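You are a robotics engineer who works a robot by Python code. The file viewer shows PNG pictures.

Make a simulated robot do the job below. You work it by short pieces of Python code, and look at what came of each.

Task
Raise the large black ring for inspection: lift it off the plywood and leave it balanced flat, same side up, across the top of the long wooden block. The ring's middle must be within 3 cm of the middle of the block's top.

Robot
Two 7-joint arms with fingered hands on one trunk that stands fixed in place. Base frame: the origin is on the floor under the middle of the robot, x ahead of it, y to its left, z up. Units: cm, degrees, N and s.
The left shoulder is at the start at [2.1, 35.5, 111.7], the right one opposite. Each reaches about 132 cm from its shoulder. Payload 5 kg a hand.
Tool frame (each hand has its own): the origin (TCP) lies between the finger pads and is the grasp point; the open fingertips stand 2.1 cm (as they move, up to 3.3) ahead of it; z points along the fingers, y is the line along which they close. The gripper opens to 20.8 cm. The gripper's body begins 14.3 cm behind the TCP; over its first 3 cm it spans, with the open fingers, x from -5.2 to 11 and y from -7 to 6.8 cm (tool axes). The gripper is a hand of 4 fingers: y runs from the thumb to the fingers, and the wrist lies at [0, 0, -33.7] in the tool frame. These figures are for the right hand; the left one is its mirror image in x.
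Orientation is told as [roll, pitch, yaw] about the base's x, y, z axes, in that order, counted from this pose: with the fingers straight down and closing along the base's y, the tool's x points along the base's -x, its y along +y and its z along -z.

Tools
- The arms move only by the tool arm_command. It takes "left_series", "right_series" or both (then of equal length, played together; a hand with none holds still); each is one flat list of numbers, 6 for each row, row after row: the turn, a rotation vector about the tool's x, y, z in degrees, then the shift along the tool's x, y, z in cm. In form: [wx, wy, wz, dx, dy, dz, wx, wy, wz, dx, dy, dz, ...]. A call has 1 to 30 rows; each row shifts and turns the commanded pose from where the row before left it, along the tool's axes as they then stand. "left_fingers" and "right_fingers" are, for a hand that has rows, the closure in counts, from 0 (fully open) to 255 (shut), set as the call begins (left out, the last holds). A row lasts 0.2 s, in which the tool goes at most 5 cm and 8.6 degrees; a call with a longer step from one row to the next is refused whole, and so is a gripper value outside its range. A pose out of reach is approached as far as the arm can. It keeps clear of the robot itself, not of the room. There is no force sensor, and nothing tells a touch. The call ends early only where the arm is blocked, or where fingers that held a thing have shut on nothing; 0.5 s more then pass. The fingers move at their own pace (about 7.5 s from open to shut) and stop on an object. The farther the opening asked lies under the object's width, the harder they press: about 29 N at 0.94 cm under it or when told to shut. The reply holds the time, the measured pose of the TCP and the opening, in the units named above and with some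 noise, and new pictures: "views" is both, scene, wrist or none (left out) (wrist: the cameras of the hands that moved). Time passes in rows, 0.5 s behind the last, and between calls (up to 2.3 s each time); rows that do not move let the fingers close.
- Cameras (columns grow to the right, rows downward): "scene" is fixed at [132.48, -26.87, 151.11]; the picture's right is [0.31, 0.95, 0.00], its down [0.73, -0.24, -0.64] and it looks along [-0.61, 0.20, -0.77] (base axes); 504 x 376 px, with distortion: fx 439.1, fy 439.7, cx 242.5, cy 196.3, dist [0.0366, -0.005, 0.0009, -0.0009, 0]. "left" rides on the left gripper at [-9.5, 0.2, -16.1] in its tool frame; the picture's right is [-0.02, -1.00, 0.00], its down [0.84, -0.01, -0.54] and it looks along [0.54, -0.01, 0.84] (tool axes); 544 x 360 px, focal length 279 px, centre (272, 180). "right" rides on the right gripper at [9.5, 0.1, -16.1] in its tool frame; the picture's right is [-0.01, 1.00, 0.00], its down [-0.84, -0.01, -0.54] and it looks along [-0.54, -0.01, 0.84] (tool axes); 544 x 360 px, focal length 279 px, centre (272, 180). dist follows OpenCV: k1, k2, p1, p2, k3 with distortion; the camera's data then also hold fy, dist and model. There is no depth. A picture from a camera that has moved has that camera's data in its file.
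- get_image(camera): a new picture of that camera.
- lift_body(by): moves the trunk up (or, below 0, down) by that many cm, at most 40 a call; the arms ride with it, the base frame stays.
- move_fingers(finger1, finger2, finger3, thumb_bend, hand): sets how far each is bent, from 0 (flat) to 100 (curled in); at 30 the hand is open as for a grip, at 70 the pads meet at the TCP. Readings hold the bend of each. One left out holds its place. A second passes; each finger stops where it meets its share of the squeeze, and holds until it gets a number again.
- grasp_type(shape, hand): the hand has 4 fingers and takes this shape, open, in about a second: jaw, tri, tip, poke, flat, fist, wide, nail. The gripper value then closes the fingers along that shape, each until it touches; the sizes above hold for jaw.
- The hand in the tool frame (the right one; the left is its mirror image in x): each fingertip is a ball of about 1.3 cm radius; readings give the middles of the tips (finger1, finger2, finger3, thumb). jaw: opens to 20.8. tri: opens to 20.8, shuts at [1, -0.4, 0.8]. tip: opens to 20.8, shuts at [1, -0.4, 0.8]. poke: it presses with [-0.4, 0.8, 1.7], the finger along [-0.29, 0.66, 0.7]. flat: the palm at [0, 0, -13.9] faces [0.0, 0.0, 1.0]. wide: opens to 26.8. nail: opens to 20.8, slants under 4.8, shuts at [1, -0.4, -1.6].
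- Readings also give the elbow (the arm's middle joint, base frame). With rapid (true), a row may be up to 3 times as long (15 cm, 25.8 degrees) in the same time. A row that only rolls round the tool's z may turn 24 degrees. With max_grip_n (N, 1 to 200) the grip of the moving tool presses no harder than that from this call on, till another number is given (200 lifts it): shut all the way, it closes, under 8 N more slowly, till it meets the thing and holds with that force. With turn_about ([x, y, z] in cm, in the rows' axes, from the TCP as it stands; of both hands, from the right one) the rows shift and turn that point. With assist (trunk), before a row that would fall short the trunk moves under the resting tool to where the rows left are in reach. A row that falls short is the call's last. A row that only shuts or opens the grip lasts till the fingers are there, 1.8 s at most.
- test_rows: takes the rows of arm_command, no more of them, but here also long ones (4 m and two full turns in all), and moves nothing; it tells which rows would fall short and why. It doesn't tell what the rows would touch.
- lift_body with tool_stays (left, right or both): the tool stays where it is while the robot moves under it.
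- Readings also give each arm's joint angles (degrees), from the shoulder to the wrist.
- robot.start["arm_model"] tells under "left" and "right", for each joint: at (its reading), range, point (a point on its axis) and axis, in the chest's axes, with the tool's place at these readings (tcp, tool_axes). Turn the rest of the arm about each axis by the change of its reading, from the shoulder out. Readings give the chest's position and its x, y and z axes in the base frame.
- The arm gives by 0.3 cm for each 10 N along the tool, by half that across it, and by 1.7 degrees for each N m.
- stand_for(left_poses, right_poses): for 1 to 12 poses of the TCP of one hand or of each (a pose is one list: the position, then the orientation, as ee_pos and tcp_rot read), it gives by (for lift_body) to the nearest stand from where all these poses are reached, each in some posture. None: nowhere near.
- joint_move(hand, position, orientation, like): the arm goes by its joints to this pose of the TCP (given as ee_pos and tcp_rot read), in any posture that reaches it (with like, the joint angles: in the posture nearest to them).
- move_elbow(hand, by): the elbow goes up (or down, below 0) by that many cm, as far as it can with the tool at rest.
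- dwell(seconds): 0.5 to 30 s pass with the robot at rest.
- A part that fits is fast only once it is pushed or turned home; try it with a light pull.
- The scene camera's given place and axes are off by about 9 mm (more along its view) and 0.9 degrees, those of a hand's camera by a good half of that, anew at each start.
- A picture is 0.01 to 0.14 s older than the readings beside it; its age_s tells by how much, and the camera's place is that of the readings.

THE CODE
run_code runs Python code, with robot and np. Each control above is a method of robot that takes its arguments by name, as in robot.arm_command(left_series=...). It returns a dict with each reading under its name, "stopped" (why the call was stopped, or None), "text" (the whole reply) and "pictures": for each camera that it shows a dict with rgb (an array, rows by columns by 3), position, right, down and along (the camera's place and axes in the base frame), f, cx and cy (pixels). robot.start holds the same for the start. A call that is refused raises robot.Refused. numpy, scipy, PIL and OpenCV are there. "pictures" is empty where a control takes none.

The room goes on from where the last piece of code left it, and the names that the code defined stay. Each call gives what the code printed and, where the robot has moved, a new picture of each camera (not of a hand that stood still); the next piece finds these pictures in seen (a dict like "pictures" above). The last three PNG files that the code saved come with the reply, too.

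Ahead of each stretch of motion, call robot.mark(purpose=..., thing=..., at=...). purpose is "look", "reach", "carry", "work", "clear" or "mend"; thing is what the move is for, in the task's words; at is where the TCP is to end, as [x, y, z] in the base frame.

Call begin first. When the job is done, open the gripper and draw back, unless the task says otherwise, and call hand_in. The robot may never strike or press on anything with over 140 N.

Request:
begin()

```text
The code runs in /workdir/runs/start0.
time: 0.0
left_ee_pos: [73.28, 26.34, 98.86]
left_tcp_rot: [0.1, 0.1, 0.0]
left_finger_gap: 20.78
left_shape: jaw
left_bend: [30.0, 30.0, 30.0, 30.0]
left_fingertips: [[-2.85, 11.67, 0.81], [2.93, 11.78, 0.74], [2.9, -11.73, 0.8], [-2.89, -11.66, 0.77]]
left_joint angles: [102.3, 35.5, -83.6, 89.7, -80.1, 103.2, -34.0]
left_elbow: [44.74, 62.38, 121.0]
right_ee_pos: [68.73, -36.46, 100.5]
right_tcp_rot: [0.1, 0.1, 0.1]
right_finger_gap: 20.77
right_shape: jaw
right_bend: [30.0, 30.0, 30.0, 30.0]
right_fingertips: [[2.94, 11.67, 0.85], [-2.96, 11.54, 0.94], [-2.92, -11.6, 0.92], [2.92, -11.66, 0.74]]
right_joint angles: [-35.9, 146.7, 37.3, 97.3, -47.8, 73.4, 126.6]
right_elbow: [30.37, -61.7, 145.23]
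trunk travel left (down, up): [-49.5, 12.6]
chest position: [0.13, 0.06, 111.69]
chest axes: [[1.0, 0.0, -0.0053], [0.0, 1.0, 0.0], [0.0053, 0.0, 1.0]]
at 0 s; pictures: scene, right, left
```

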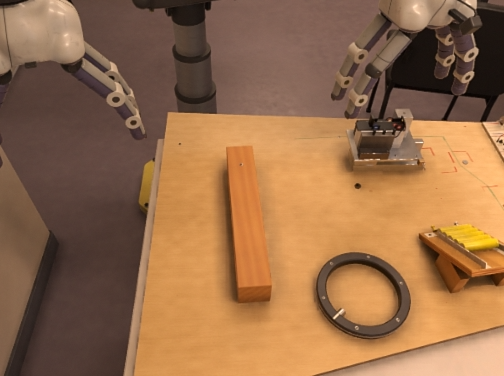

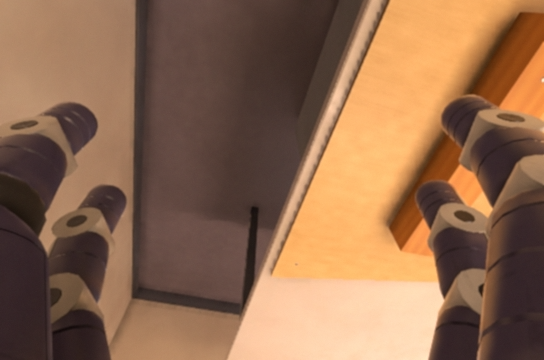

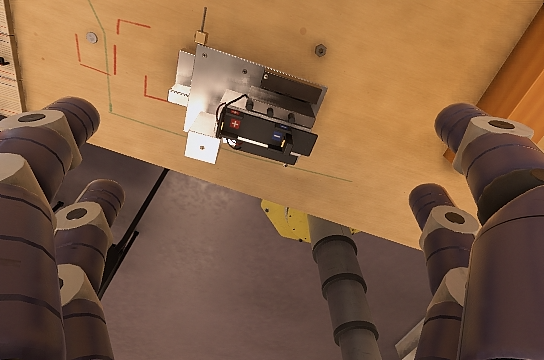

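```python
import cv2, os
from PIL import Image
print(robot.start.keys())
P=robot.start['pictures']
for k,v in P.items():
    print(k,{a:(b if a!='rgb' else b.shape) for a,b in v.items()})
    Image.fromarray(v['rgb']).resize((v['rgb'].shape[1]*3,v['rgb'].shape[0]*3),Image.BICUBIC).save(f'{k}0.png')
print(robot.start['arm_model'])
```

```text
dict_keys(['stopped', 'text', 'time', 'left_ee_pos', 'left_tcp_rot', 'left_finger_gap', 'left_shape', 'left_bend', 'left_fingertips', 'left_joint angles', 'left_elbow', 'right_ee_pos', 'right_tcp_rot', 'right_finger_gap', 'right_shape', 'right_bend', 'right_fingertips', 'right_joint angles', 'right_elbow', 'trunk travel left (down, up)', 'chest position', 'chest axes', 'pictures', 'arm_model'])
scene {'position': array([132.48, -26.87, 151.11]), 'right': array([0.3116, 0.9502, 0.    ]), 'down': array([ 0.7298, -0.2393, -0.6404]), 'along': array([-0.6085,  0.1995, -0.768 ]), 'f': 439.1, 'cx': 242.5, 'cy': 196.3, 'fy': 439.7, 'dist': array([ 0.0366, -0.005 ,  0.0009, -0.0009,  0.    ]), 'model': 'radial', 'age_s': 0.091, 'rgb': (376, 504, 3)}
right {'position': array([ 59.38, -36.26, 116.65]), 'right': array([0.015 , 0.9999, 0.0016]), 'down': array([ 0.842 , -0.0135,  0.5394]), 'along': array([ 0.5393, -0.0067, -0.8421]), 'f': 279.1, 'cx': 272.0, 'cy': 180.0, 'age_s': 0.08, 'rgb': (360, 544, 3)}
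left {'position': array([ 82.86,  26.54, 114.8 ]), 'right': array([ 1.590e-02, -9.999e-01,  2.000e-04]), 'down': array([-0.8422, -0.0133,  0.539 ]), 'along': array([-0.539 , -0.0087, -0.8423]), 'f': 279.1, 'cx': 272.0, 'cy': 180.0, 'age_s': 0.089, 'rgb': (360, 544, 3)}
{'left': {'at': [102.29, 35.47, -83.64, 89.74, -80.05, 103.22, -33.97], 'range': [[-66.0, 170.0], [-23.0, 147.0], [-147.0, 147.0], [2.0, 144.0], [-164.0, 164.0], [-115.0, 115.0], [-172.0, 172.0]], 'point': [[2.0, 26.86, 0.0], [2.0, 35.53, 0.0], [14.17, 44.4, 2.65], [44.56, 62.09, 9.69], [55.69, 52.12, 13.82], [73.08, 26.31, 21.23], [73.11, 26.31, 15.73]], 'axis': [[0.0, -1.0, 0.0], [-0.2128, 0.0, 0.9771], [-0.7958, -0.5803, -0.1733], [0.2743, -0.0902, -0.9574], [-0.5435, 0.8068, -0.2317], [0.8288, 0.5595, 0.0043], [-0.0053, 0.0001, 1.0]], 'slides': [False, False, False, False, False, False, False], 'tcp': [73.26, 26.31, -12.48], 'tool_axes': [[-1.0, -0.0009, -0.0053], [-0.0009, 1.0, -0.0001], [0.0053, -0.0001, -1.0]]}, 'right': {'at': [-35.87, 146.67, 37.32, 97.3, -47.81, 73.45, 126.63], 'range': [[-66.0, 170.0], [-23.0, 147.0], [-147.0, 147.0], [2.0, 144.0], [-164.0, 164.0], [-115.0, 115.0], [-172.0, 172.0]], 'point': [[2.0, -26.86, 0.0], [2.0, -35.53, 0.0], [9.49, -43.93, 10.35], [30.08, -61.65, 33.77], [43.88, -54.82, 31.95], [68.53, -36.52, 22.98], [68.56, -36.51, 17.48]], 'axis': [[0.0, -1.0, 0.0], [-0.8103, 0.0, 0.586], [0.4897, -0.5494, 0.677], [-0.2352, 0.6645, 0.7093], [0.7706, 0.5722, -0.2806], [-0.5968, 0.8024, -0.0027], [0.0052, 0.0005, -1.0]], 'slides': [False, False, False, False, False, False, False], 'tcp': [68.71, -36.5, -10.74], 'tool_axes': [[-1.0, -0.0002, -0.0052], [-0.0002, 1.0, 0.0005], [0.0052, 0.0005, -1.0]]}}
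at 0 s; pictures: scene0.png, right0.png, left0.png
```

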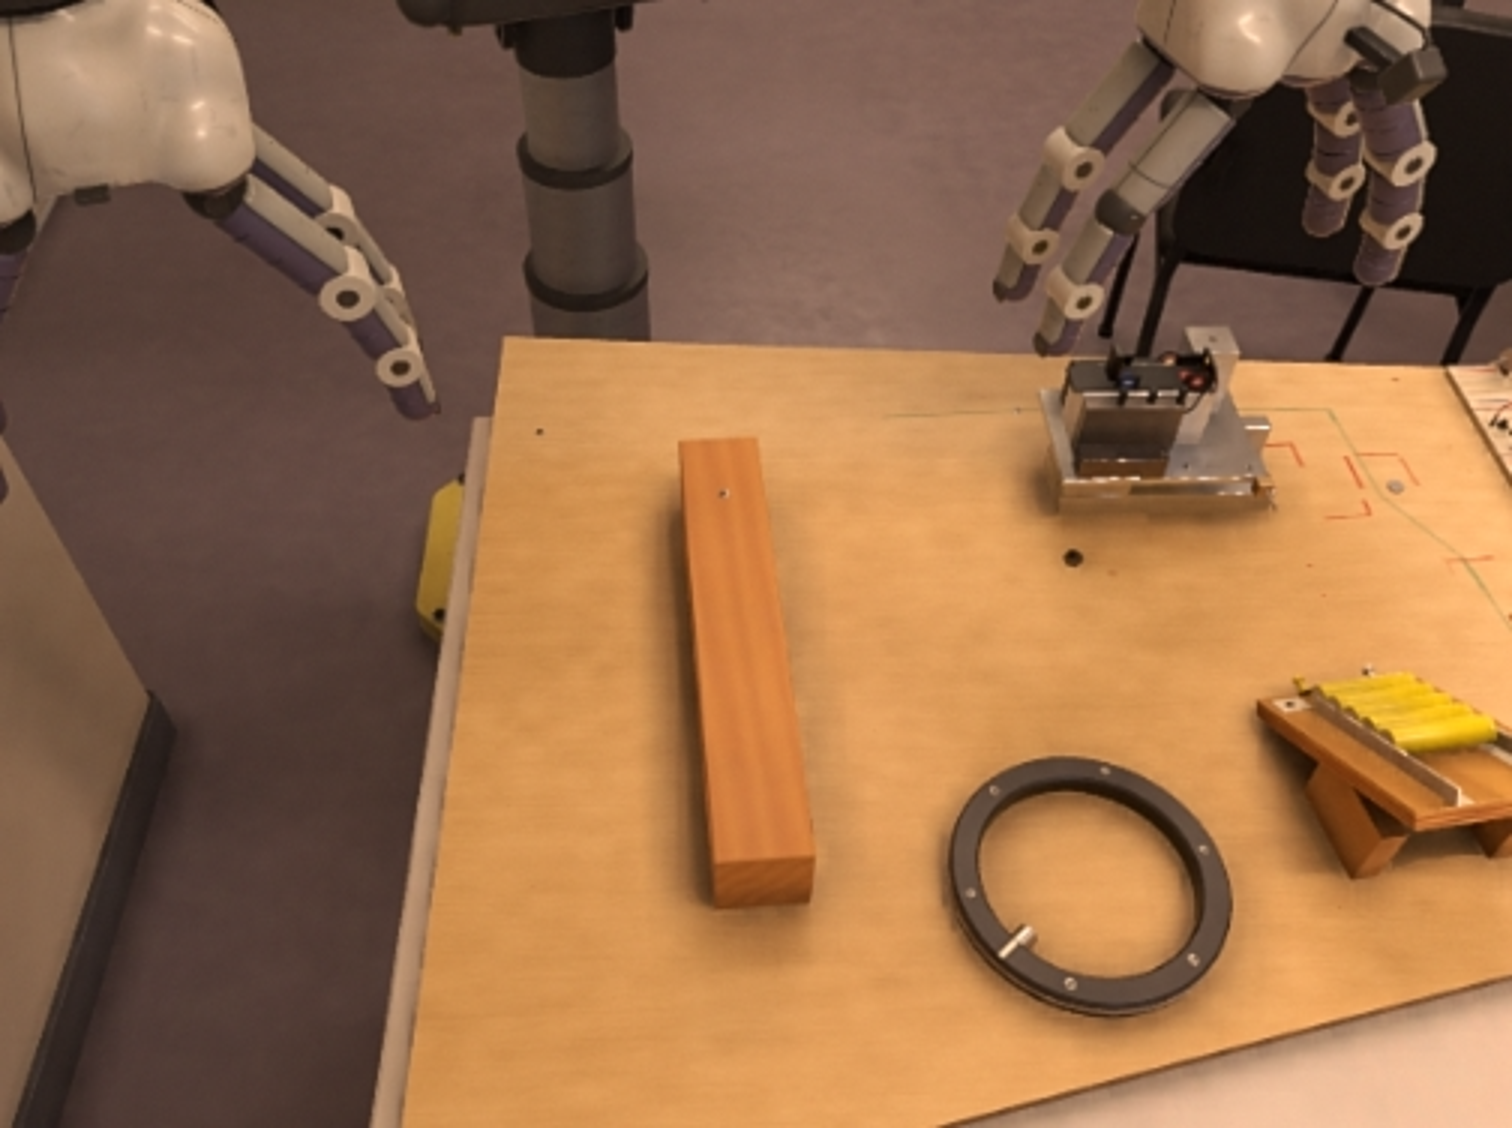

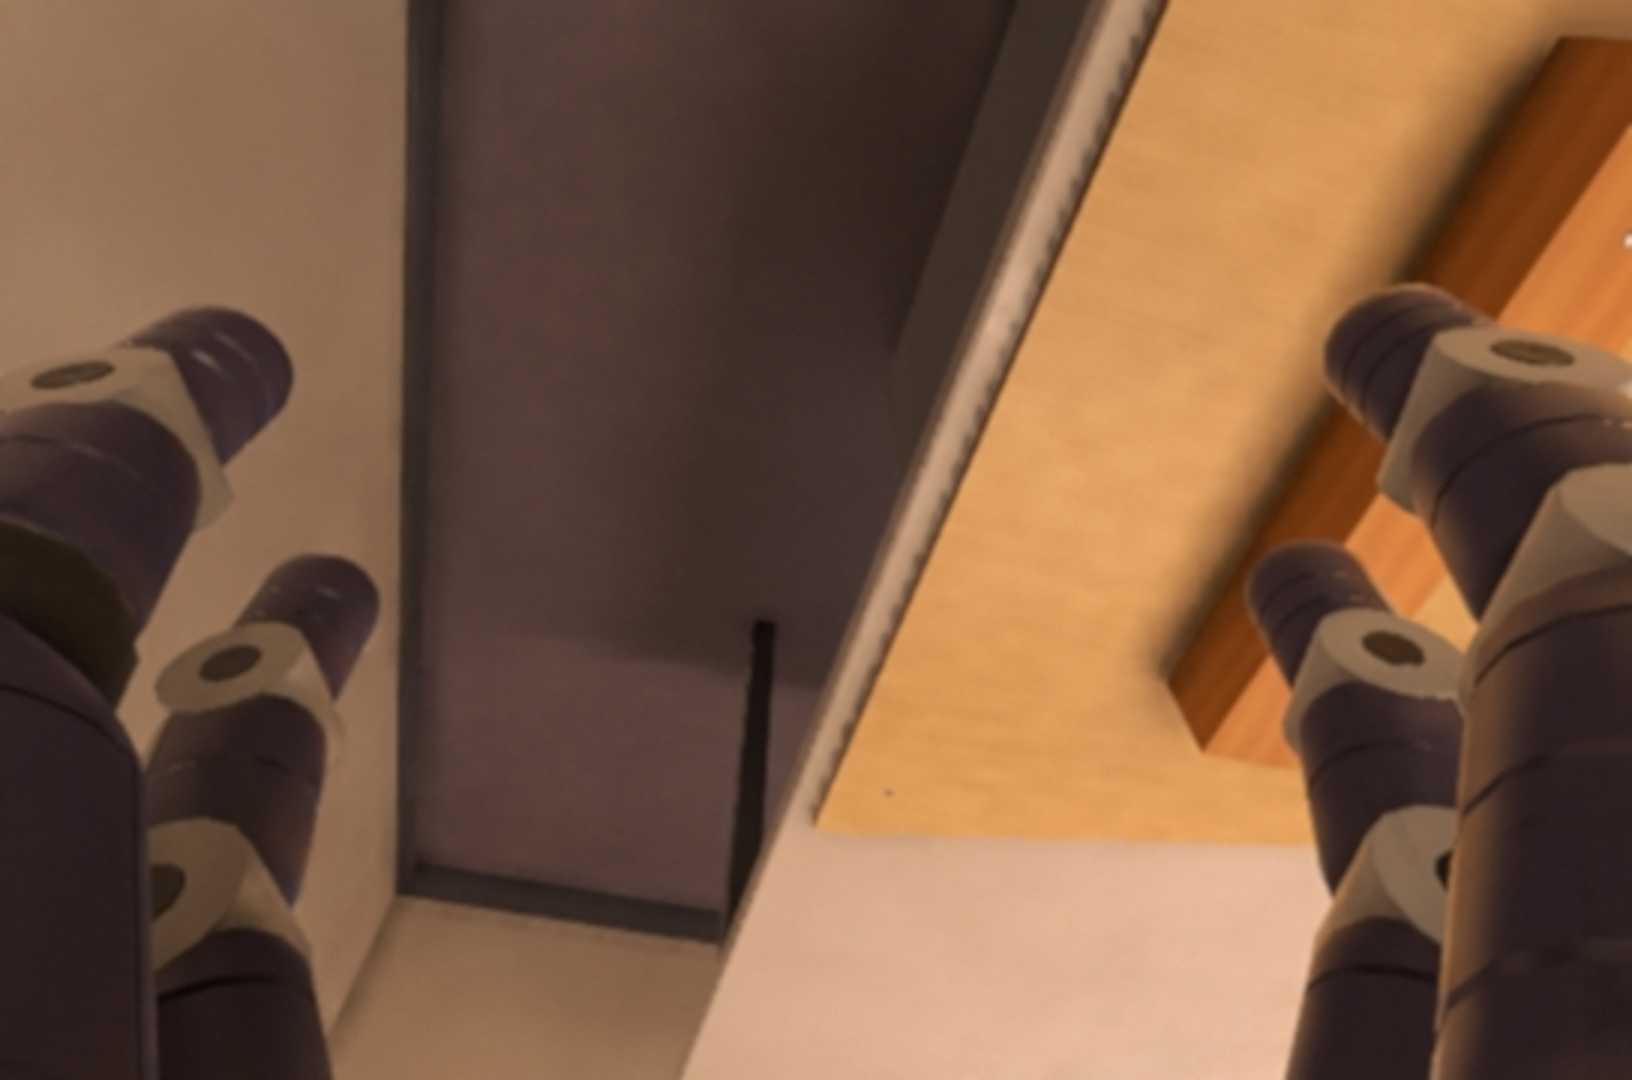

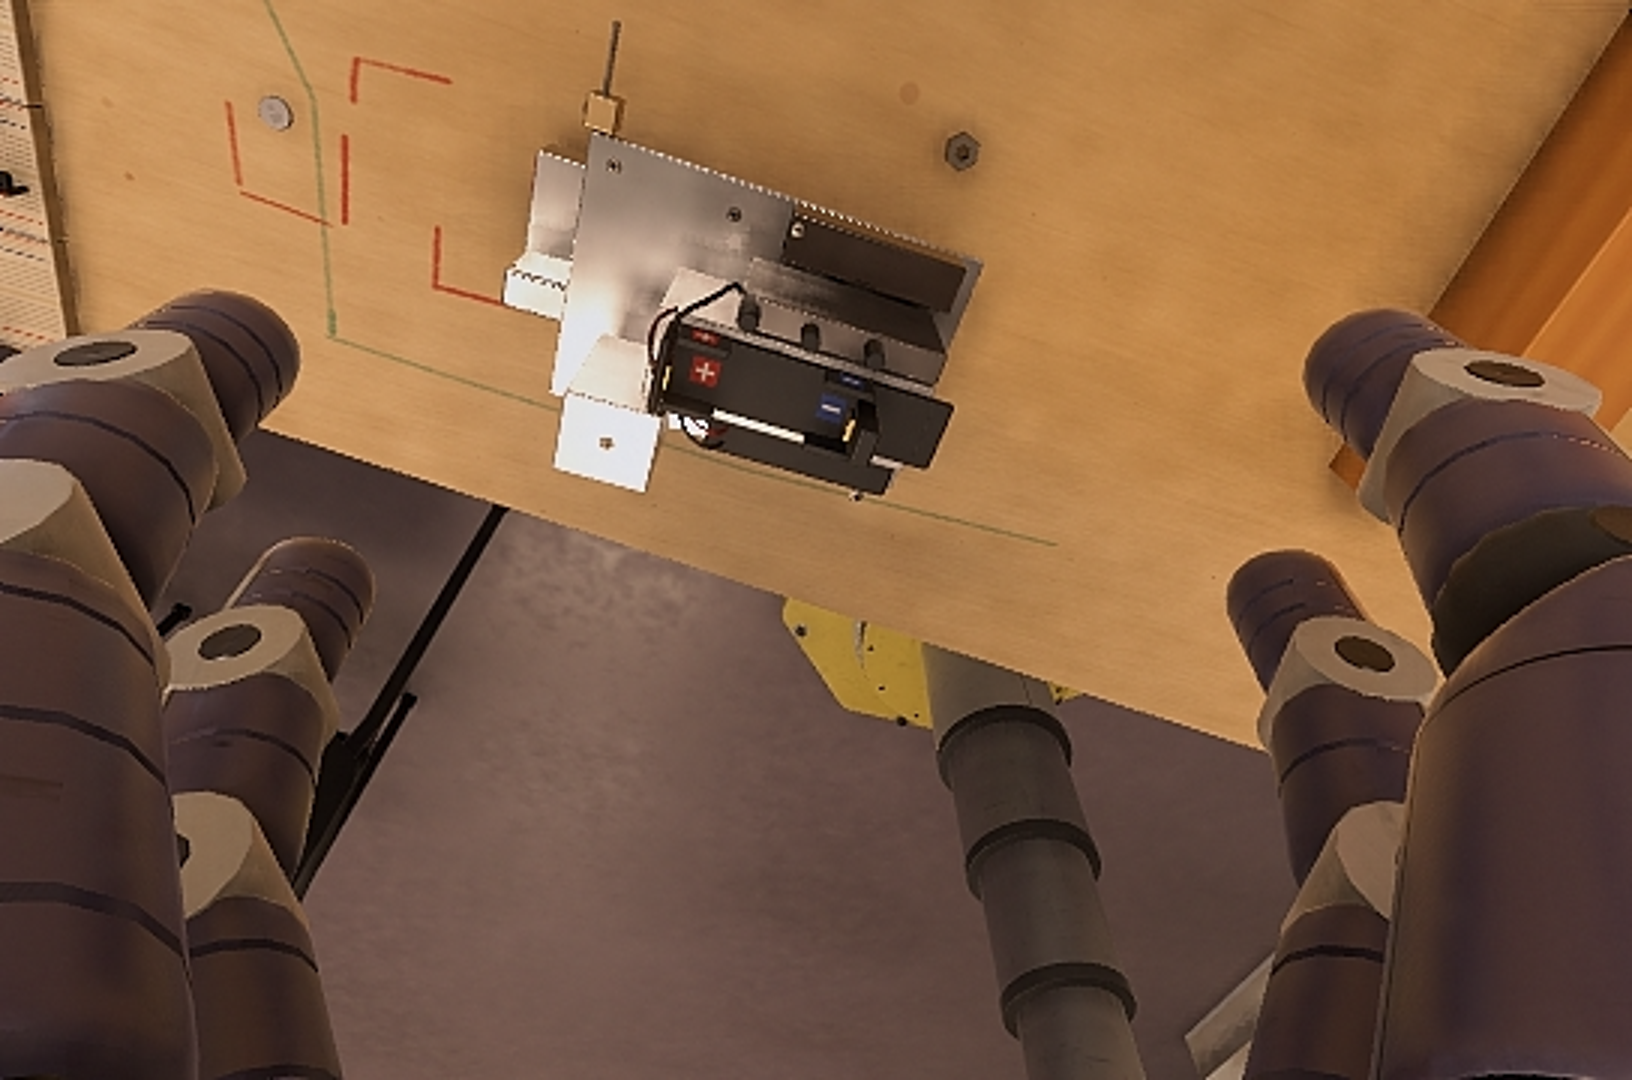

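```python
def ray(c,u,v):
    if 'dist' in c:
        K=np.array([[c['f'],0,c['cx']],[0,c.get('fy',c['f']),c['cy']],[0,0,1]])
        x,y=cv2.undistortPoints(np.array([[[u,v]]],float),K,np.array(c['dist']))[0,0]
    else:
        x,y=(u-c['cx'])/c['f'],(v-c['cy'])/c['f']
    d=x*c['right']+y*c['down']+c['along']
    return np.array(c['position']),d/np.linalg.norm(d)
def proj(c,p):
    q=np.array(p,float)-c['position']
    R=np.array([c['right'],c['down'],c['along']])
    K=np.array([[c['f'],0,c['cx']],[0,c.get('fy',c['f']),c['cy']],[0,0,1]])
    q=(R@q.reshape(-1,3).T).T
    return cv2.projectPoints(q.reshape(-1,1,3),np.zeros(3),np.zeros(3),K,np.array(c.get('dist',np.zeros(5))))[0].reshape(-1,2).squeeze()
def tri(*rs):
    A=np.zeros((3,3));b=np.zeros(3)
    for o,d in rs:
        M=np.eye(3)-np.outer(d,d);A+=M;b+=M@o
    p=np.linalg.solve(A,b)
    return p,[np.linalg.norm(np.cross(p-o,d)) for o,d in rs]
def onz(c,u,v,z):
    o,d=ray(c,u,v);return o+d*(z-o[2])/d[2]
def s3(u,v,k=3): return ((u+.5)/k-.5,(v+.5)/k-.5)
np.set_printoptions(precision=2,suppress=True)
S,L,R_=P['scene'],P['left'],P['right']
for n,a,b in [('nut',(1073,557),(962,151)),('disc',(1395,486),(275,112)),('gc',(1331,410),(332,338)),('ge',(885,416),(1056,544)),('red',(1368,515),(356,61)),('red2',(1294,444),(437,287))]:
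    print(n,*tri(ray(S,*s3(*a)),ray(L,*s3(*b))))
for n,a,b in [('bot',(715,907),(1168,682)),('top',(713,862),(1204,750)),('screw',(724,493),(1628,240))]:
    print(n,*tri(ray(S,*s3(*a)),ray(R_,*s3(*b))))
def crop(c,x0,y0,x1,y1,k,name):
    im=c['rgb'] if isinstance(c,dict) else c
    Image.fromarray(im[y0:y1,x0:x1]).resize(((x1-x0)*k,(y1-y0)*k),Image.BICUBIC).save(name)
ims=[robot.get_image(camera='scene')['pictures']['scene']['rgb'].astype(float) for i in range(6)]
Savg=np.mean(ims,0).astype(np.uint8)
crop(Savg,305,240,425,350,10,'ring.png')
crop(Savg,205,135,295,315,7,'block.png')
```

```text
nut [77.14 19.73 74.22] [np.float64(0.46432877168616093), np.float64(0.46432877168615777)]
disc [78.09 48.96 74.1 ] [np.float64(1.064605304438826), np.float64(1.0646053044388186)]
gc [67.36 50.82 72.28] [np.float64(0.8849369902073884), np.float64(0.8849369902074004)]
ge [56.59 12.15 73.54] [np.float64(0.10227420436221472), np.float64(0.10227420436219661)]
red [80.01 45.16 73.78] [np.float64(1.0259031249802288), np.float64(1.0259031249802404)]
red2 [70.21 44.89 72.5 ] [np.float64(0.6782156872423282), np.float64(0.6782156872423254)]
bot [ 96.55 -15.14  76.1 ] [np.float64(0.9775166364675931), np.float64(0.9775166364675973)]
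top [ 96.52 -15.18  81.92] [np.float64(1.0329119149948387), np.float64(1.0329119149948376)]
screw [68.03 -5.43 82.17] [np.float64(1.1131136734282323), np.float64(1.1131136734282125)]
at 0 s; pictures: ring.png, block.png
```

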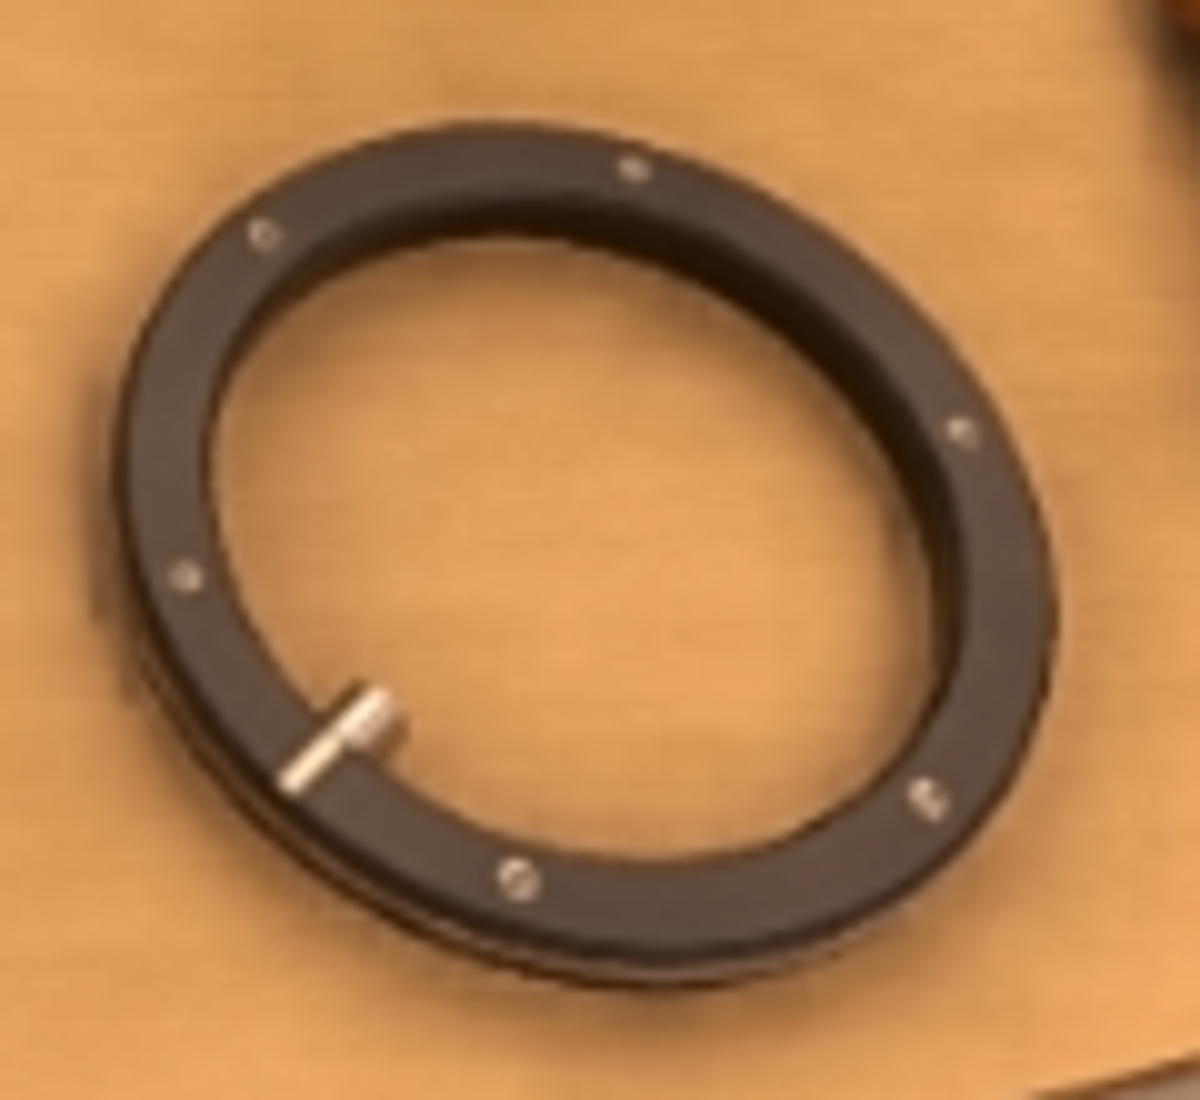

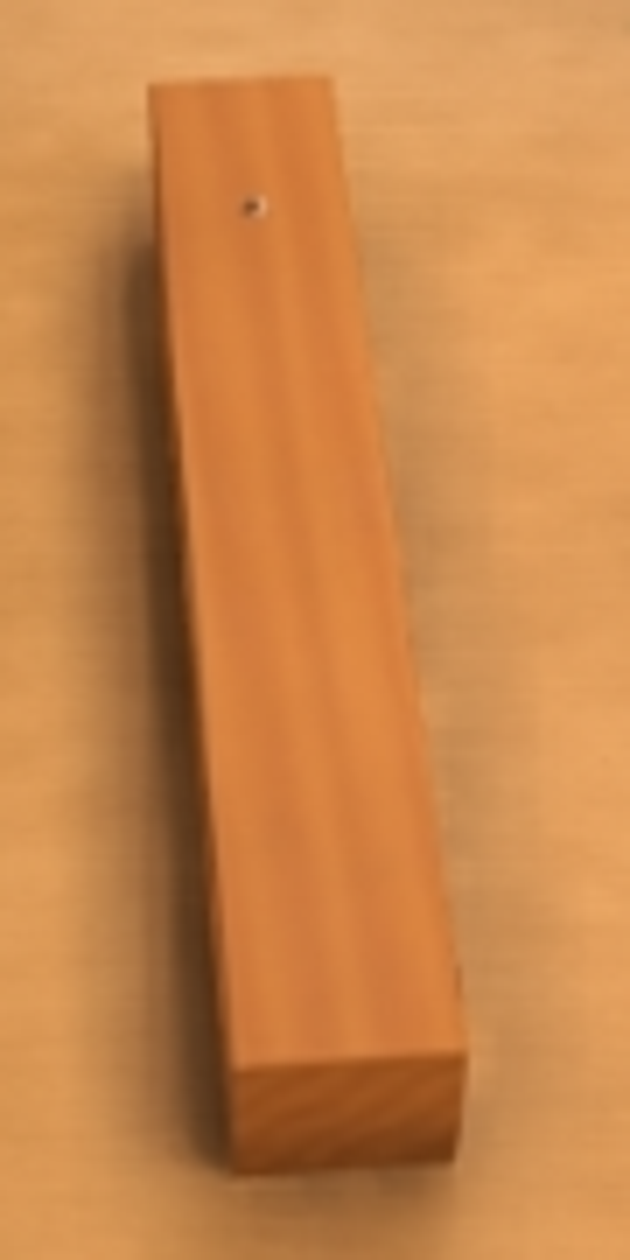

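```python
from scipy.spatial.transform import Rotation as Rot
R0=np.diag([-1.,1,-1])
def Rtool(rpy): return Rot.from_euler('xyz',rpy,degrees=True).as_matrix()@R0
def tips(st,h): return np.array(st[h+'_ee_pos'])+(Rtool(st[h+'_tcp_rot'])@np.array(st[h+'_fingertips']).T).T
st=robot.start
def overlay(c,pts,name,k=3,r=1.3,img=None,box=None):
    im=c['rgb'] if img is None else img
    im=cv2.resize(im,None,fx=k,fy=k,interpolation=cv2.INTER_CUBIC)
    for p in pts:
        u=(proj(c,p)+.5)*k-.5
        d=(p-c['position']);dist=np.linalg.norm(d);d/=dist
        a=np.cross(d,[0,0,1]);a/=np.linalg.norm(a);b=np.cross(d,a)
        if r>0:
            cc=np.array([p+r*(np.cos(t)*a+np.sin(t)*b) for t in np.linspace(0,2*np.pi,40)])
            cv2.polylines(im,[np.round((proj(c,cc)+.5)*k-.5).astype(np.int32)],True,(0,255,0),1)
        cv2.circle(im,tuple(int(round(x)) for x in u),1,(0,255,255),-1)
    if box: im=im[box[1]*k:box[3]*k,box[0]*k:box[2]*k]
    Image.fromarray(im).save(name)
overlay(S,list(tips(st,'left'))+list(tips(st,'right')),'o1.png',k=4,img=Savg,box=(0,0,504,190))
overlay(L,tips(st,'left'),'o2.png');overlay(R_,tips(st,'right'),'o3.png')
```

```text
at 0 s; pictures: o2.png, o3.png
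```

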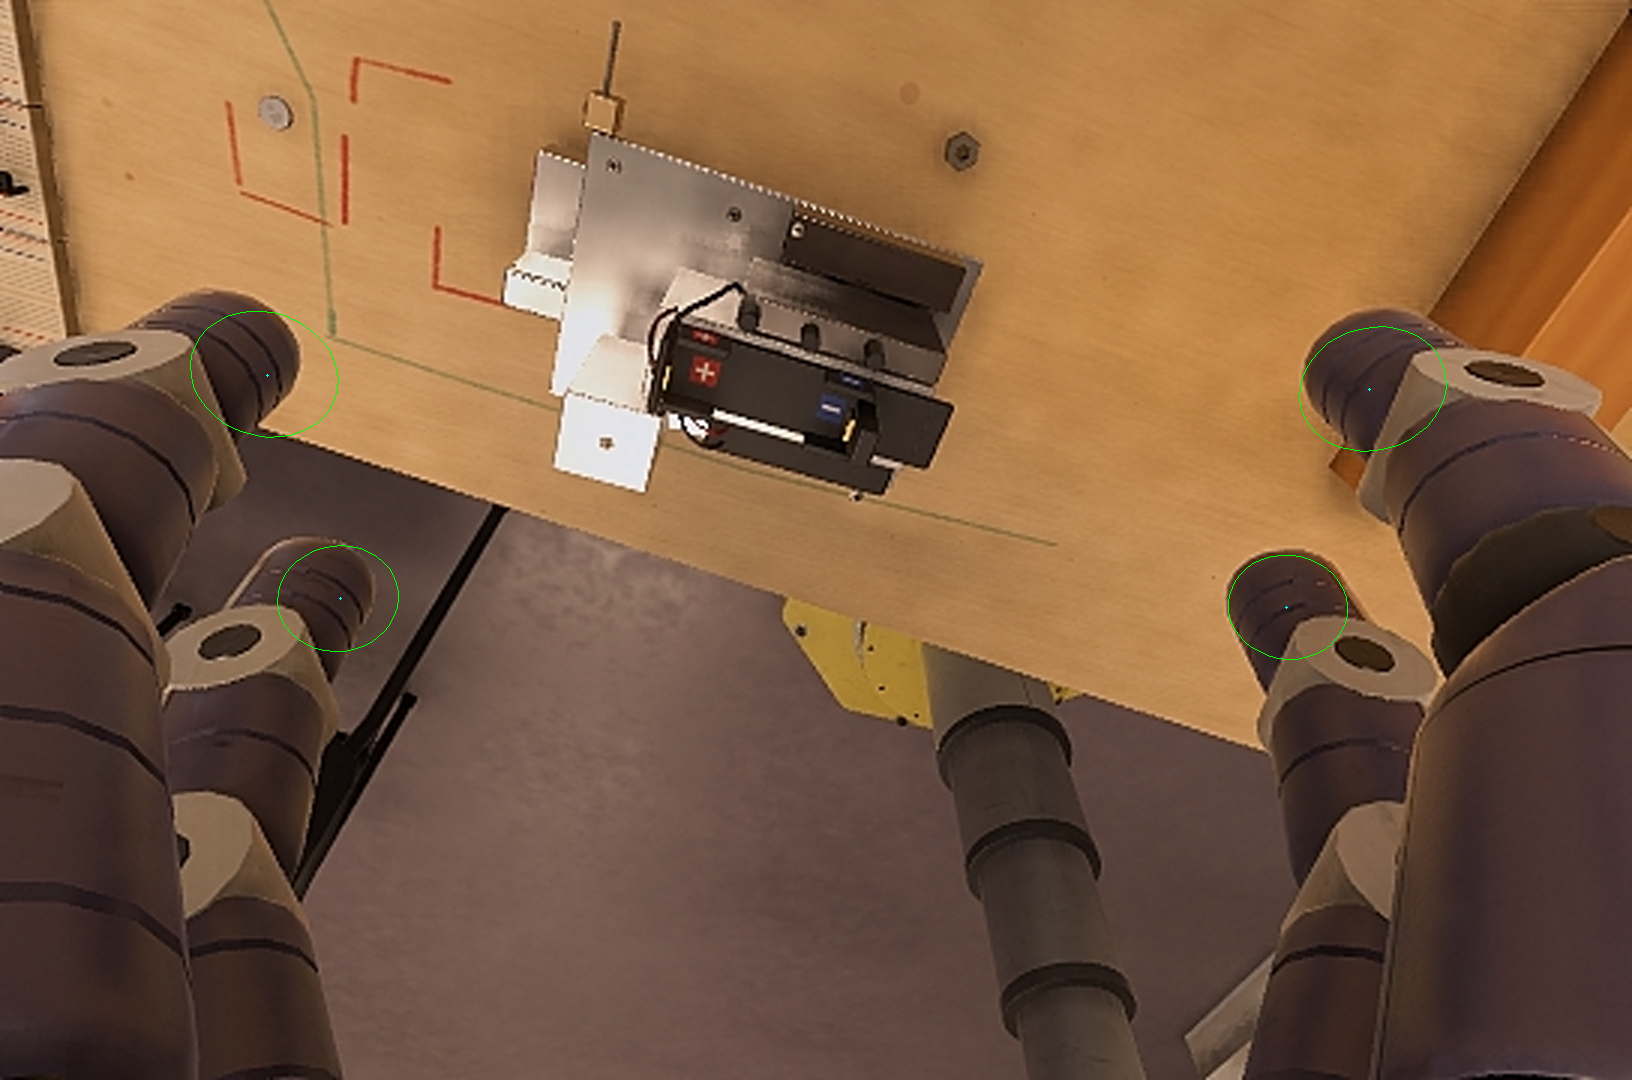

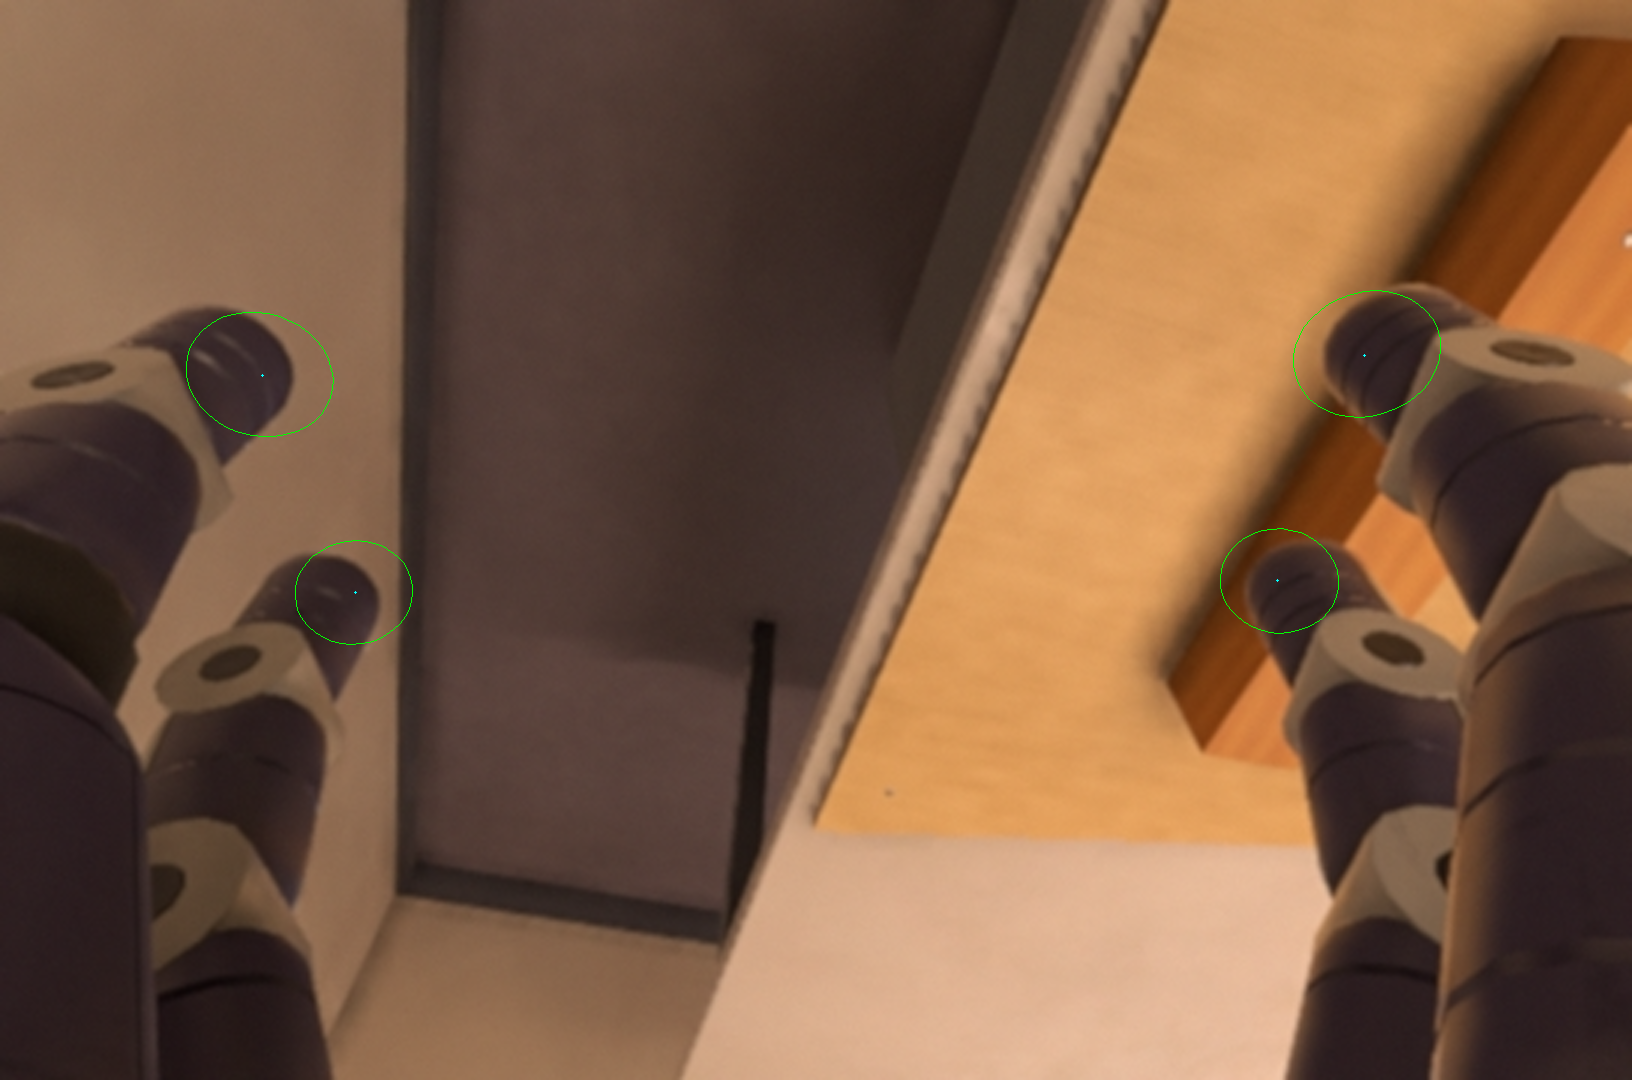

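View /workdir/runs/start0/o1.png

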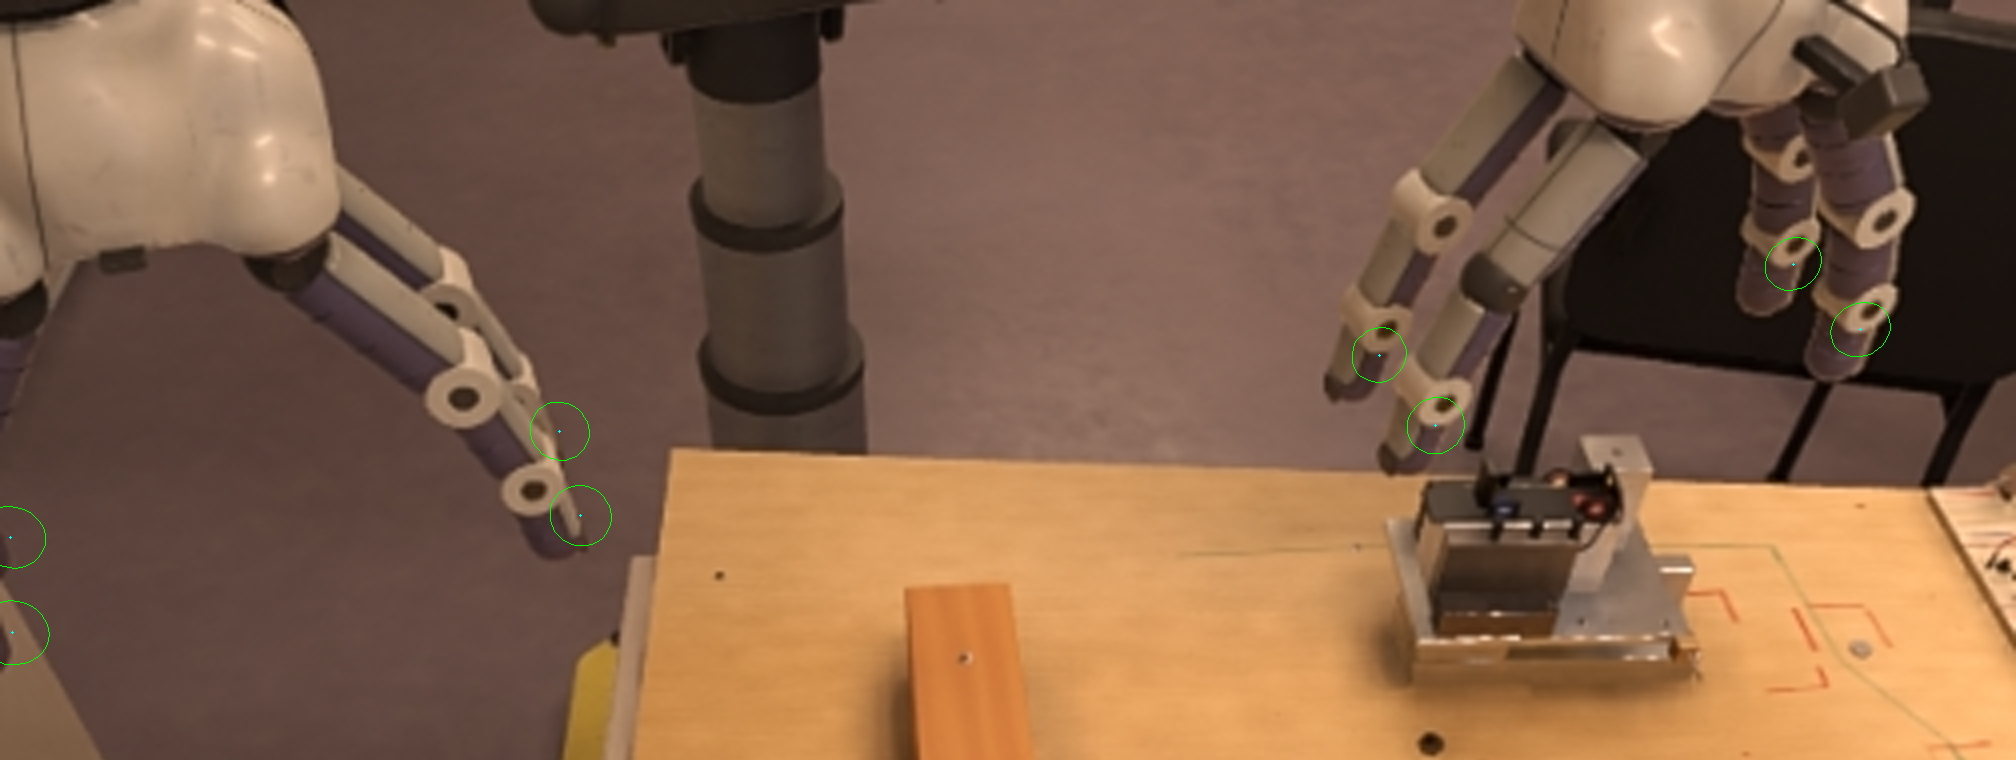

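```python
from scipy.optimize import least_squares
def corr(c,x):
    R=np.array([c['right'],c['down'],c['along']]).T
    R2=R@Rot.from_rotvec(np.radians(x[3:6])).as_matrix()
    d=dict(c);d['position']=np.array(c['position'])+R@x[:3];d['right'],d['down'],d['along']=R2.T
    return d
cams={'S':(S,0),'L0':(L,1),'R0':(R_,2)}
tabpts={'disc':dict(S=s3(1395,486),L0=s3(275,112)),'gc':dict(S=s3(1331,410),L0=s3(332,338)),'ge':dict(S=s3(885,416),L0=s3(1056,544)),
'red':dict(S=s3(1368,515),L0=s3(356,61)),'red2':dict(S=s3(1294,444),L0=s3(437,287)),'red3':dict(S=s3(1402,455),L0=s3(240,191)),'spot':dict(S=s3(1112,573),L0=s3(909,93))}
freepts={'nut':dict(S=s3(1073,557),L0=s3(962,151)),'post':dict(S=s3(1617,452,4),L0=s3(606,442))}
# block corners: (along sign, across sign, top?)
blk={(-1,-1,1):dict(S=(205+149.5/7-.5,135+86.5/7-.5)),(-1,1,1):dict(S=(205+332/7-.5,135+76/7-.5)),
(1,-1,1):dict(S=(205+231/7-.5,135+1069/7-.5),R0=s3(1204,750)),(1,1,1):dict(S=(205+468/7-.5,135+1051/7-.5)),
(1,-1,0):dict(S=(205+234/7-.5,135+1176/7-.5),R0=s3(1168,682)),(1,1,0):dict(S=(205+455/7-.5,135+1160/7-.5)),
(-1,-1,0):dict(R0=s3(1560,38)),(-1,1,0):dict(L0=s3(1329,465))}
toppts={'screw':dict(S=s3(724,493),R0=s3(1632,240))}
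tl,tr=tips(st,'left'),tips(st,'right')
known=[('S',tl[2],s3(1352,376,4),1.5),('S',tl[3],s3(1408,448,4),1.5),('S',tl[1],s3(1764,288,4),1.5),('S',tl[0],s3(1834,353,4),1.5),('S',tr[1],s3(553,533,4),1.5)]
def bc(b,zt,k):
    cx,cy,th,Ln,W,H=b;th=np.radians(th)
    return np.array([cx+k[0]*Ln/2*np.cos(th)-k[1]*W/2*np.sin(th),cy+k[0]*Ln/2*np.sin(th)+k[1]*W/2*np.cos(th),zt+k[2]*H])
def BA():
    x0=list(np.zeros(18))+[75,80,-7,-18,36,6,6]
    for o in list(tabpts.values()):
        k=list(o)[0];x0+=list(onz(cams[k][0],*o[k],75)[:2])
    for o in list(toppts.values()):
        k=list(o)[0];x0+=list(onz(cams[k][0],*o[k],81)[:2])
    for o in freepts.values(): x0+=list(tri(*[ray(cams[k][0],*o[k]) for k in o])[0])
    def res(x,v=False):
        C={k:corr(c,x[6*i:6*i+6]) for k,(c,i) in cams.items()}
        r=list(x[:18]/np.array([.6,.6,1,.6,.6,.6]+[.35]*12));j=25;out={}
        def add(n,p,o,s=.6):
            out[n]=p
            for k,uv in o.items():
                e=proj(C[k],p)-uv;r.extend(e/s)
                if v: print(n,k,p,e)
        for n,o in tabpts.items(): add(n,np.r_[x[j:j+2],x[18]],o);j+=2
        for n,o in toppts.items(): add(n,np.r_[x[j:j+2],x[18]+x[24]],o,1);j+=2
        for n,o in freepts.items(): add(n,x[j:j+3],o);j+=3
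        for n,o in blk.items(): add(n,bc(x[19:25],x[18],n),o)
        for k,p,uv,s in known: add('k',p,{k:uv},s)
        return (C,out) if v else np.array(r)
    s=least_squares(res,np.array(x0,float),loss='soft_l1',f_scale=2)
    C,out=res(s.x,True);sd=np.sqrt(np.diag(np.linalg.inv(s.jac.T@s.jac)))
    print(s.x[:18].reshape(3,6));print('zt,block',s.x[18:25],sd[18:25])
    return s.x,C,out
X,C,out=BA()
zt=X[18]
def rp(u,v): return (305+(u+.5)/10-.5,240+(v+.5)/10-.5)
def circ(p):
    p=np.array(p)[:,:2];s=np.linalg.lstsq(np.c_[2*p,np.ones(len(p))],(p**2).sum(1),rcond=None)[0]
    r=np.sqrt(s[2]+s[0]**2+s[1]**2);return s[:2],r,np.std(np.linalg.norm(p-s[:2],axis=1))
scr=[(263,235),(633,168),(961,432),(928,799),(518,879),(185,577)]
outer=[(500,120),(300,170),(170,300),(128,450),(200,690),(400,880),(650,952),(900,875),(1056,600),(1000,400),(800,205)]
inner=[(500,195),(300,265),(205,460),(260,650),(500,838),(650,860),(850,800),(968,590),(900,390),(700,235)]
inb=[(500,238),(350,268),(250,345),(700,280),(850,410),(925,570)]
for h in (1.5,2,2.5):
    print(h,[circ([onz(C['S'],*rp(*q),zt+h) for q in w]) for w in (scr,outer,inner)])
print(circ([onz(C['S'],*rp(*q),zt) for q in inb]))
```

```text
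disc S [78.53 48.32 76.26] [0.57 0.44]
disc L0 [78.53 48.32 76.26] [0.18 0.23]
gc S [69.04 48.86 76.26] [-0.02 -0.06]
gc L0 [69.04 48.86 76.26] [-0.   -0.03]
ge S [57.94 12.86 76.26] [-0.19 -0.21]
ge L0 [57.94 12.86 76.26] [-0.08 -0.18]
red S [80.41 44.48 76.26] [ 0.63 -0.18]
red L0 [80.41 44.48 76.26] [0.27 0.03]
red2 S [71.53 43.39 76.26] [-0.76 -0.3 ]
red2 L0 [71.53 43.39 76.26] [-0.28 -0.25]
red3 S [75.5  50.88 76.26] [-0.63  0.07]
red3 L0 [75.5  50.88 76.26] [-0.26 -0.06]
spot S [79.57 22.42 76.26] [ 0.23 -0.13]
spot L0 [79.57 22.42 76.26] [0.13 0.02]
screw S [68.07 -4.64 82.04] [0.48 0.6 ]
screw R0 [68.07 -4.64 82.04] [-0.17 -0.37]
nut S [77.49 20.11 76.61] [0.04 0.03]
nut L0 [77.49 20.11 76.61] [0.02 0.02]
post S [69.5  33.47 87.95] [0.23 0.17]
post L0 [69.5  33.47 87.95] [0.08 0.11]
(-1, -1, 1) S [61.48 -6.21 82.04] [ 0.05 -0.32]
(-1, 1, 1) S [62.89 -0.42 82.04] [-0.08 -0.16]
(1, -1, 1) S [ 96.44 -14.75  82.04] [ 0.1  -0.08]
(1, -1, 1) R0 [ 96.44 -14.75  82.04] [-0.1   0.04]
(1, 1, 1) S [97.85 -8.96 82.04] [-0.05  0.11]
(1, -1, 0) S [ 96.44 -14.75  76.26] [-0.26  0.05]
(1, -1, 0) R0 [ 96.44 -14.75  76.26] [ 0.23 -0.09]
(1, 1, 0) S [97.85 -8.96 76.26] [0.09 0.02]
(-1, -1, 0) R0 [61.48 -6.21 76.26] [-0.06  0.19]
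(-1, 1, 0) L0 [62.89 -0.42 76.26] [-0.04  0.08]
k S [70.38 14.61 98.04] [0.07 0.39]
k S [76.17 14.68 98.06] [ 0.08 -0.05]
k S [70.35 38.12 98.15] [-0.32  0.11]
k S [76.13 38.01 98.07] [-1.27  0.18]
k S [ 71.67 -24.91  99.57] [0.46 0.73]
[[ 0.56 -0.06 -0.06  0.62  0.43 -0.03]
 [ 0.27  0.15  0.31 -0.08 -0.03  0.2 ]
 [-0.15  0.04  0.54 -0.18 -0.25 -0.1 ]]
zt,block [ 76.26  79.67  -7.59 -13.73  35.99   5.96   5.79] [0.36 0.25 0.17 0.26 0.23 0.1  0.13]
1.5 [(array([101.93,   7.82]), np.float64(7.658921327232813), np.float64(0.033635320865970236)), (array([102.02,   7.91]), np.float64(8.449961648251016), np.float64(0.08330662605014394)), (array([102.06,   7.8 ]), np.float64(6.871653444103358), np.float64(0.06876164140651586))]
2 [(array([102.14,   7.58]), np.float64(7.606776893419203), np.float64(0.033406320633719)), (array([102.23,   7.68]), np.float64(8.39243155398859), np.float64(0.08273944737539354)), (array([102.27,   7.57]), np.float64(6.824868986748157), np.float64(0.06829348973004691))]
2.5 [(array([102.35,   7.35]), np.float64(7.554632459604261), np.float64(0.03317732040147448)), (array([102.44,   7.44]), np.float64(8.334901459725751), np.float64(0.08217226870064911)), (array([102.48,   7.33]), np.float64(6.77808452939484), np.float64(0.06782533805357963))]
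(array([101.95,   7.81]), np.float64(6.722335064389829), np.float64(0.05850315845059964))
at 0 s; pictures: none, as the robot has not moved
```

```python
def rows_between(p0,Ra,p1,Rb):
    return list(np.degrees(Rot.from_matrix(Ra.T@Rb).as_rotvec()))+list(Ra.T@(np.array(p1,float)-np.array(p0,float)))
p0=np.array(st['left_ee_pos']);Ra=Rtool(st['left_tcp_rot'])
for pose in ([102,7.8,79.2,0,0,-15],[95.3,9.7,78.6,0,0,75],[95.3,9.7,78.6,0,0,-105],[95.3,9.7,90,0,0,75],[72.9,-5.9,84.5,0,0,75],[72.9,-5.9,84.5,0,0,-105]):
    print(pose)
    try: print('  ',robot.stand_for(left_poses=[pose])['text'])
    except Exception as e: print(e)
    try: print('  ',robot.test_rows(left_series=rows_between(p0,Ra,pose[:3],Rtool(pose[3:])))['text'])
    except Exception as e: print(e)
print('peg',onz(C['S'],*rp(290,785),78.3),onz(C['S'],*rp(385,700),78.3))
print('ramp',onz(C['S'],*s3(1355,877),zt),onz(C['S'],*s3(1258,703),82))
```

```text
[102, 7.8, 79.2, 0, 0, -15]
   by: None
   left hand would fall short: row 1 (row 1: the arm is stretched; short by 6.7 cm and 3.0 degrees; no clear posture reaches the last pose from here; it does with the tool turned by [-8.0, -29.0, 0.0] degrees about the base axes; with assist the robot looks for a place from which the rows are in reach)
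left fingertips at the last pose, as now bent (base frame): [[107.9, 18.3, 78.5], [102.3, 19.8, 78.5], [96.3, -2.8, 78.5], [101.9, -4.3, 78.5]]
[95.3, 9.7, 78.6, 0, 0, 75]
   by: None
   every row is in reach
left fingertips at the last pose, as now bent (base frame): [[84.8, 15.5, 77.8], [83.3, 9.9, 77.9], [105.9, 3.8, 77.9], [107.4, 9.4, 77.9]]
[95.3, 9.7, 78.6, 0, 0, -105]
   by: None
   every row is in reach
left fingertips at the last pose, as now bent (base frame): [[105.9, 3.8, 77.9], [107.4, 9.4, 77.9], [84.8, 15.5, 77.8], [83.3, 9.9, 77.9]]
[95.3, 9.7, 90, 0, 0, 75]
   by: None
   every row is in reach
left fingertips at the last pose, as now bent (base frame): [[84.8, 15.5, 89.2], [83.3, 9.9, 89.3], [105.9, 3.8, 89.3], [107.4, 9.4, 89.3]]
[72.9, -5.9, 84.5, 0, 0, 75]
   by: 0.0
   every row is in reach
left fingertips at the last pose, as now bent (base frame): [[62.4, -0.1, 83.7], [60.9, -5.8, 83.7], [83.6, -11.8, 83.8], [85.0, -6.2, 83.8]]
[72.9, -5.9, 84.5, 0, 0, -105]
   by: 0.0
   every row is in reach
left fingertips at the last pose, as now bent (base frame): [[83.6, -11.8, 83.8], [85.0, -6.2, 83.8], [62.4, -0.1, 83.7], [60.9, -5.8, 83.7]]
peg [105.5    0.06  78.3 ] [104.57   2.39  78.3 ]
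ramp [106.83  24.21  76.26] [96.41 22.   82.  ]
at 0 s; pictures: scene
```

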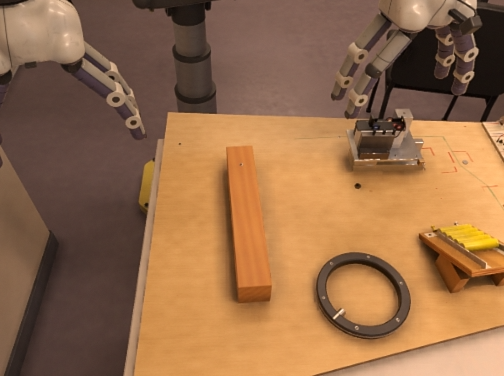

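```python
from scipy.spatial.transform import Slerp
def pose(s,h='left'): return np.array(s[h+'_ee_pos'],float),Rtool(s[h+'_tcp_rot'])
def ease(n): 
    t=np.arange(1,n+1)/n;return t*t*(3-2*t)
def series(p0,Ra,ps,Rs):
    o=[]
    for p,Rb in zip(ps,Rs):
        o+=rows_between(p0,Ra,p,Rb);p0,Ra=p,Rb
    return [float(a) for a in o]
def slerp(Ra,Rb,s): return Slerp([0,1],Rot.from_matrix([Ra,Rb]))(np.clip(s,0,1)).as_matrix()
def Rg(yaw,tilt):  # tilt>0: fingers lean away from the robot
    return Rtool([0,0,yaw])@Rot.from_euler('x',tilt,degrees=True).as_matrix()
Rb=Rg(76,3);print(Rb)
p0,Ra=pose(st);p1=np.array([94.6,9.7,86.5])
s=ease(24)
ps=[np.r_[p0[:2]+(p1-p0)[:2]*a,p0[2]+(p1-p0)[2]*a**2.5] for a in s]
ser=series(p0,Ra,ps,slerp(Ra,Rb,s))
t=robot.test_rows(left_series=ser);print(t['text'])
if 'every row is in reach' in t['text']:
    robot.mark(purpose='reach',thing='large black ring',at=p1.tolist())
    r1=robot.arm_command(left_series=ser,left_fingers=180,views='both');print(r1['text'])
```

```text
[[-0.24 -0.97  0.05]
 [-0.97  0.24 -0.01]
 [ 0.   -0.05 -1.  ]]
every row is in reach
left fingertips at the last pose, as now bent (base frame): [[84.1, 15.3, 85.1], [82.7, 9.6, 85.1], [105.3, 4.0, 86.4], [106.7, 9.6, 86.4]]
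time: 5.3
left_ee_pos: [94.74, 9.64, 86.62]
left_tcp_rot: [-3.0, -0.1, 75.8]
left_finger_gap: 6.01
left_shape: jaw
left_bend: [58.0, 58.0, 58.0, 58.0]
left_fingertips: [[-2.89, 4.34, 0.89], [2.98, 4.24, 0.94], [2.9, -4.28, 0.88], [-2.88, -4.26, 0.8]]
left_joint angles: [95.7, 3.5, -90.0, 39.9, -88.0, 91.5, 22.2]
left_elbow: [53.01, 34.88, 116.48]
right_ee_pos: [68.74, -36.45, 100.5]
right_tcp_rot: [0.1, 0.1, 0.1]
right_finger_gap: 20.77
right_shape: jaw
right_bend: [30.0, 30.0, 30.0, 30.0]
right_fingertips: [[2.94, 11.67, 0.85], [-2.96, 11.54, 0.94], [-2.92, -11.6, 0.92], [2.92, -11.66, 0.74]]
right_joint angles: [-35.8, 146.7, 37.3, 97.3, -47.8, 73.4, 126.6]
right_elbow: [30.45, -61.65, 144.99]
left joints allow a turn about the tool's z of: [190.0, -150.0]
trunk travel left (down, up): [-49.5, 12.6]
chest position: [0.14, 0.06, 111.68]
chest axes: [[1.0, 0.0001, -0.0054], [-0.0001, 1.0, 0.0], [0.0054, 0.0, 1.0]]
at 5 s; pictures: scene, left
```

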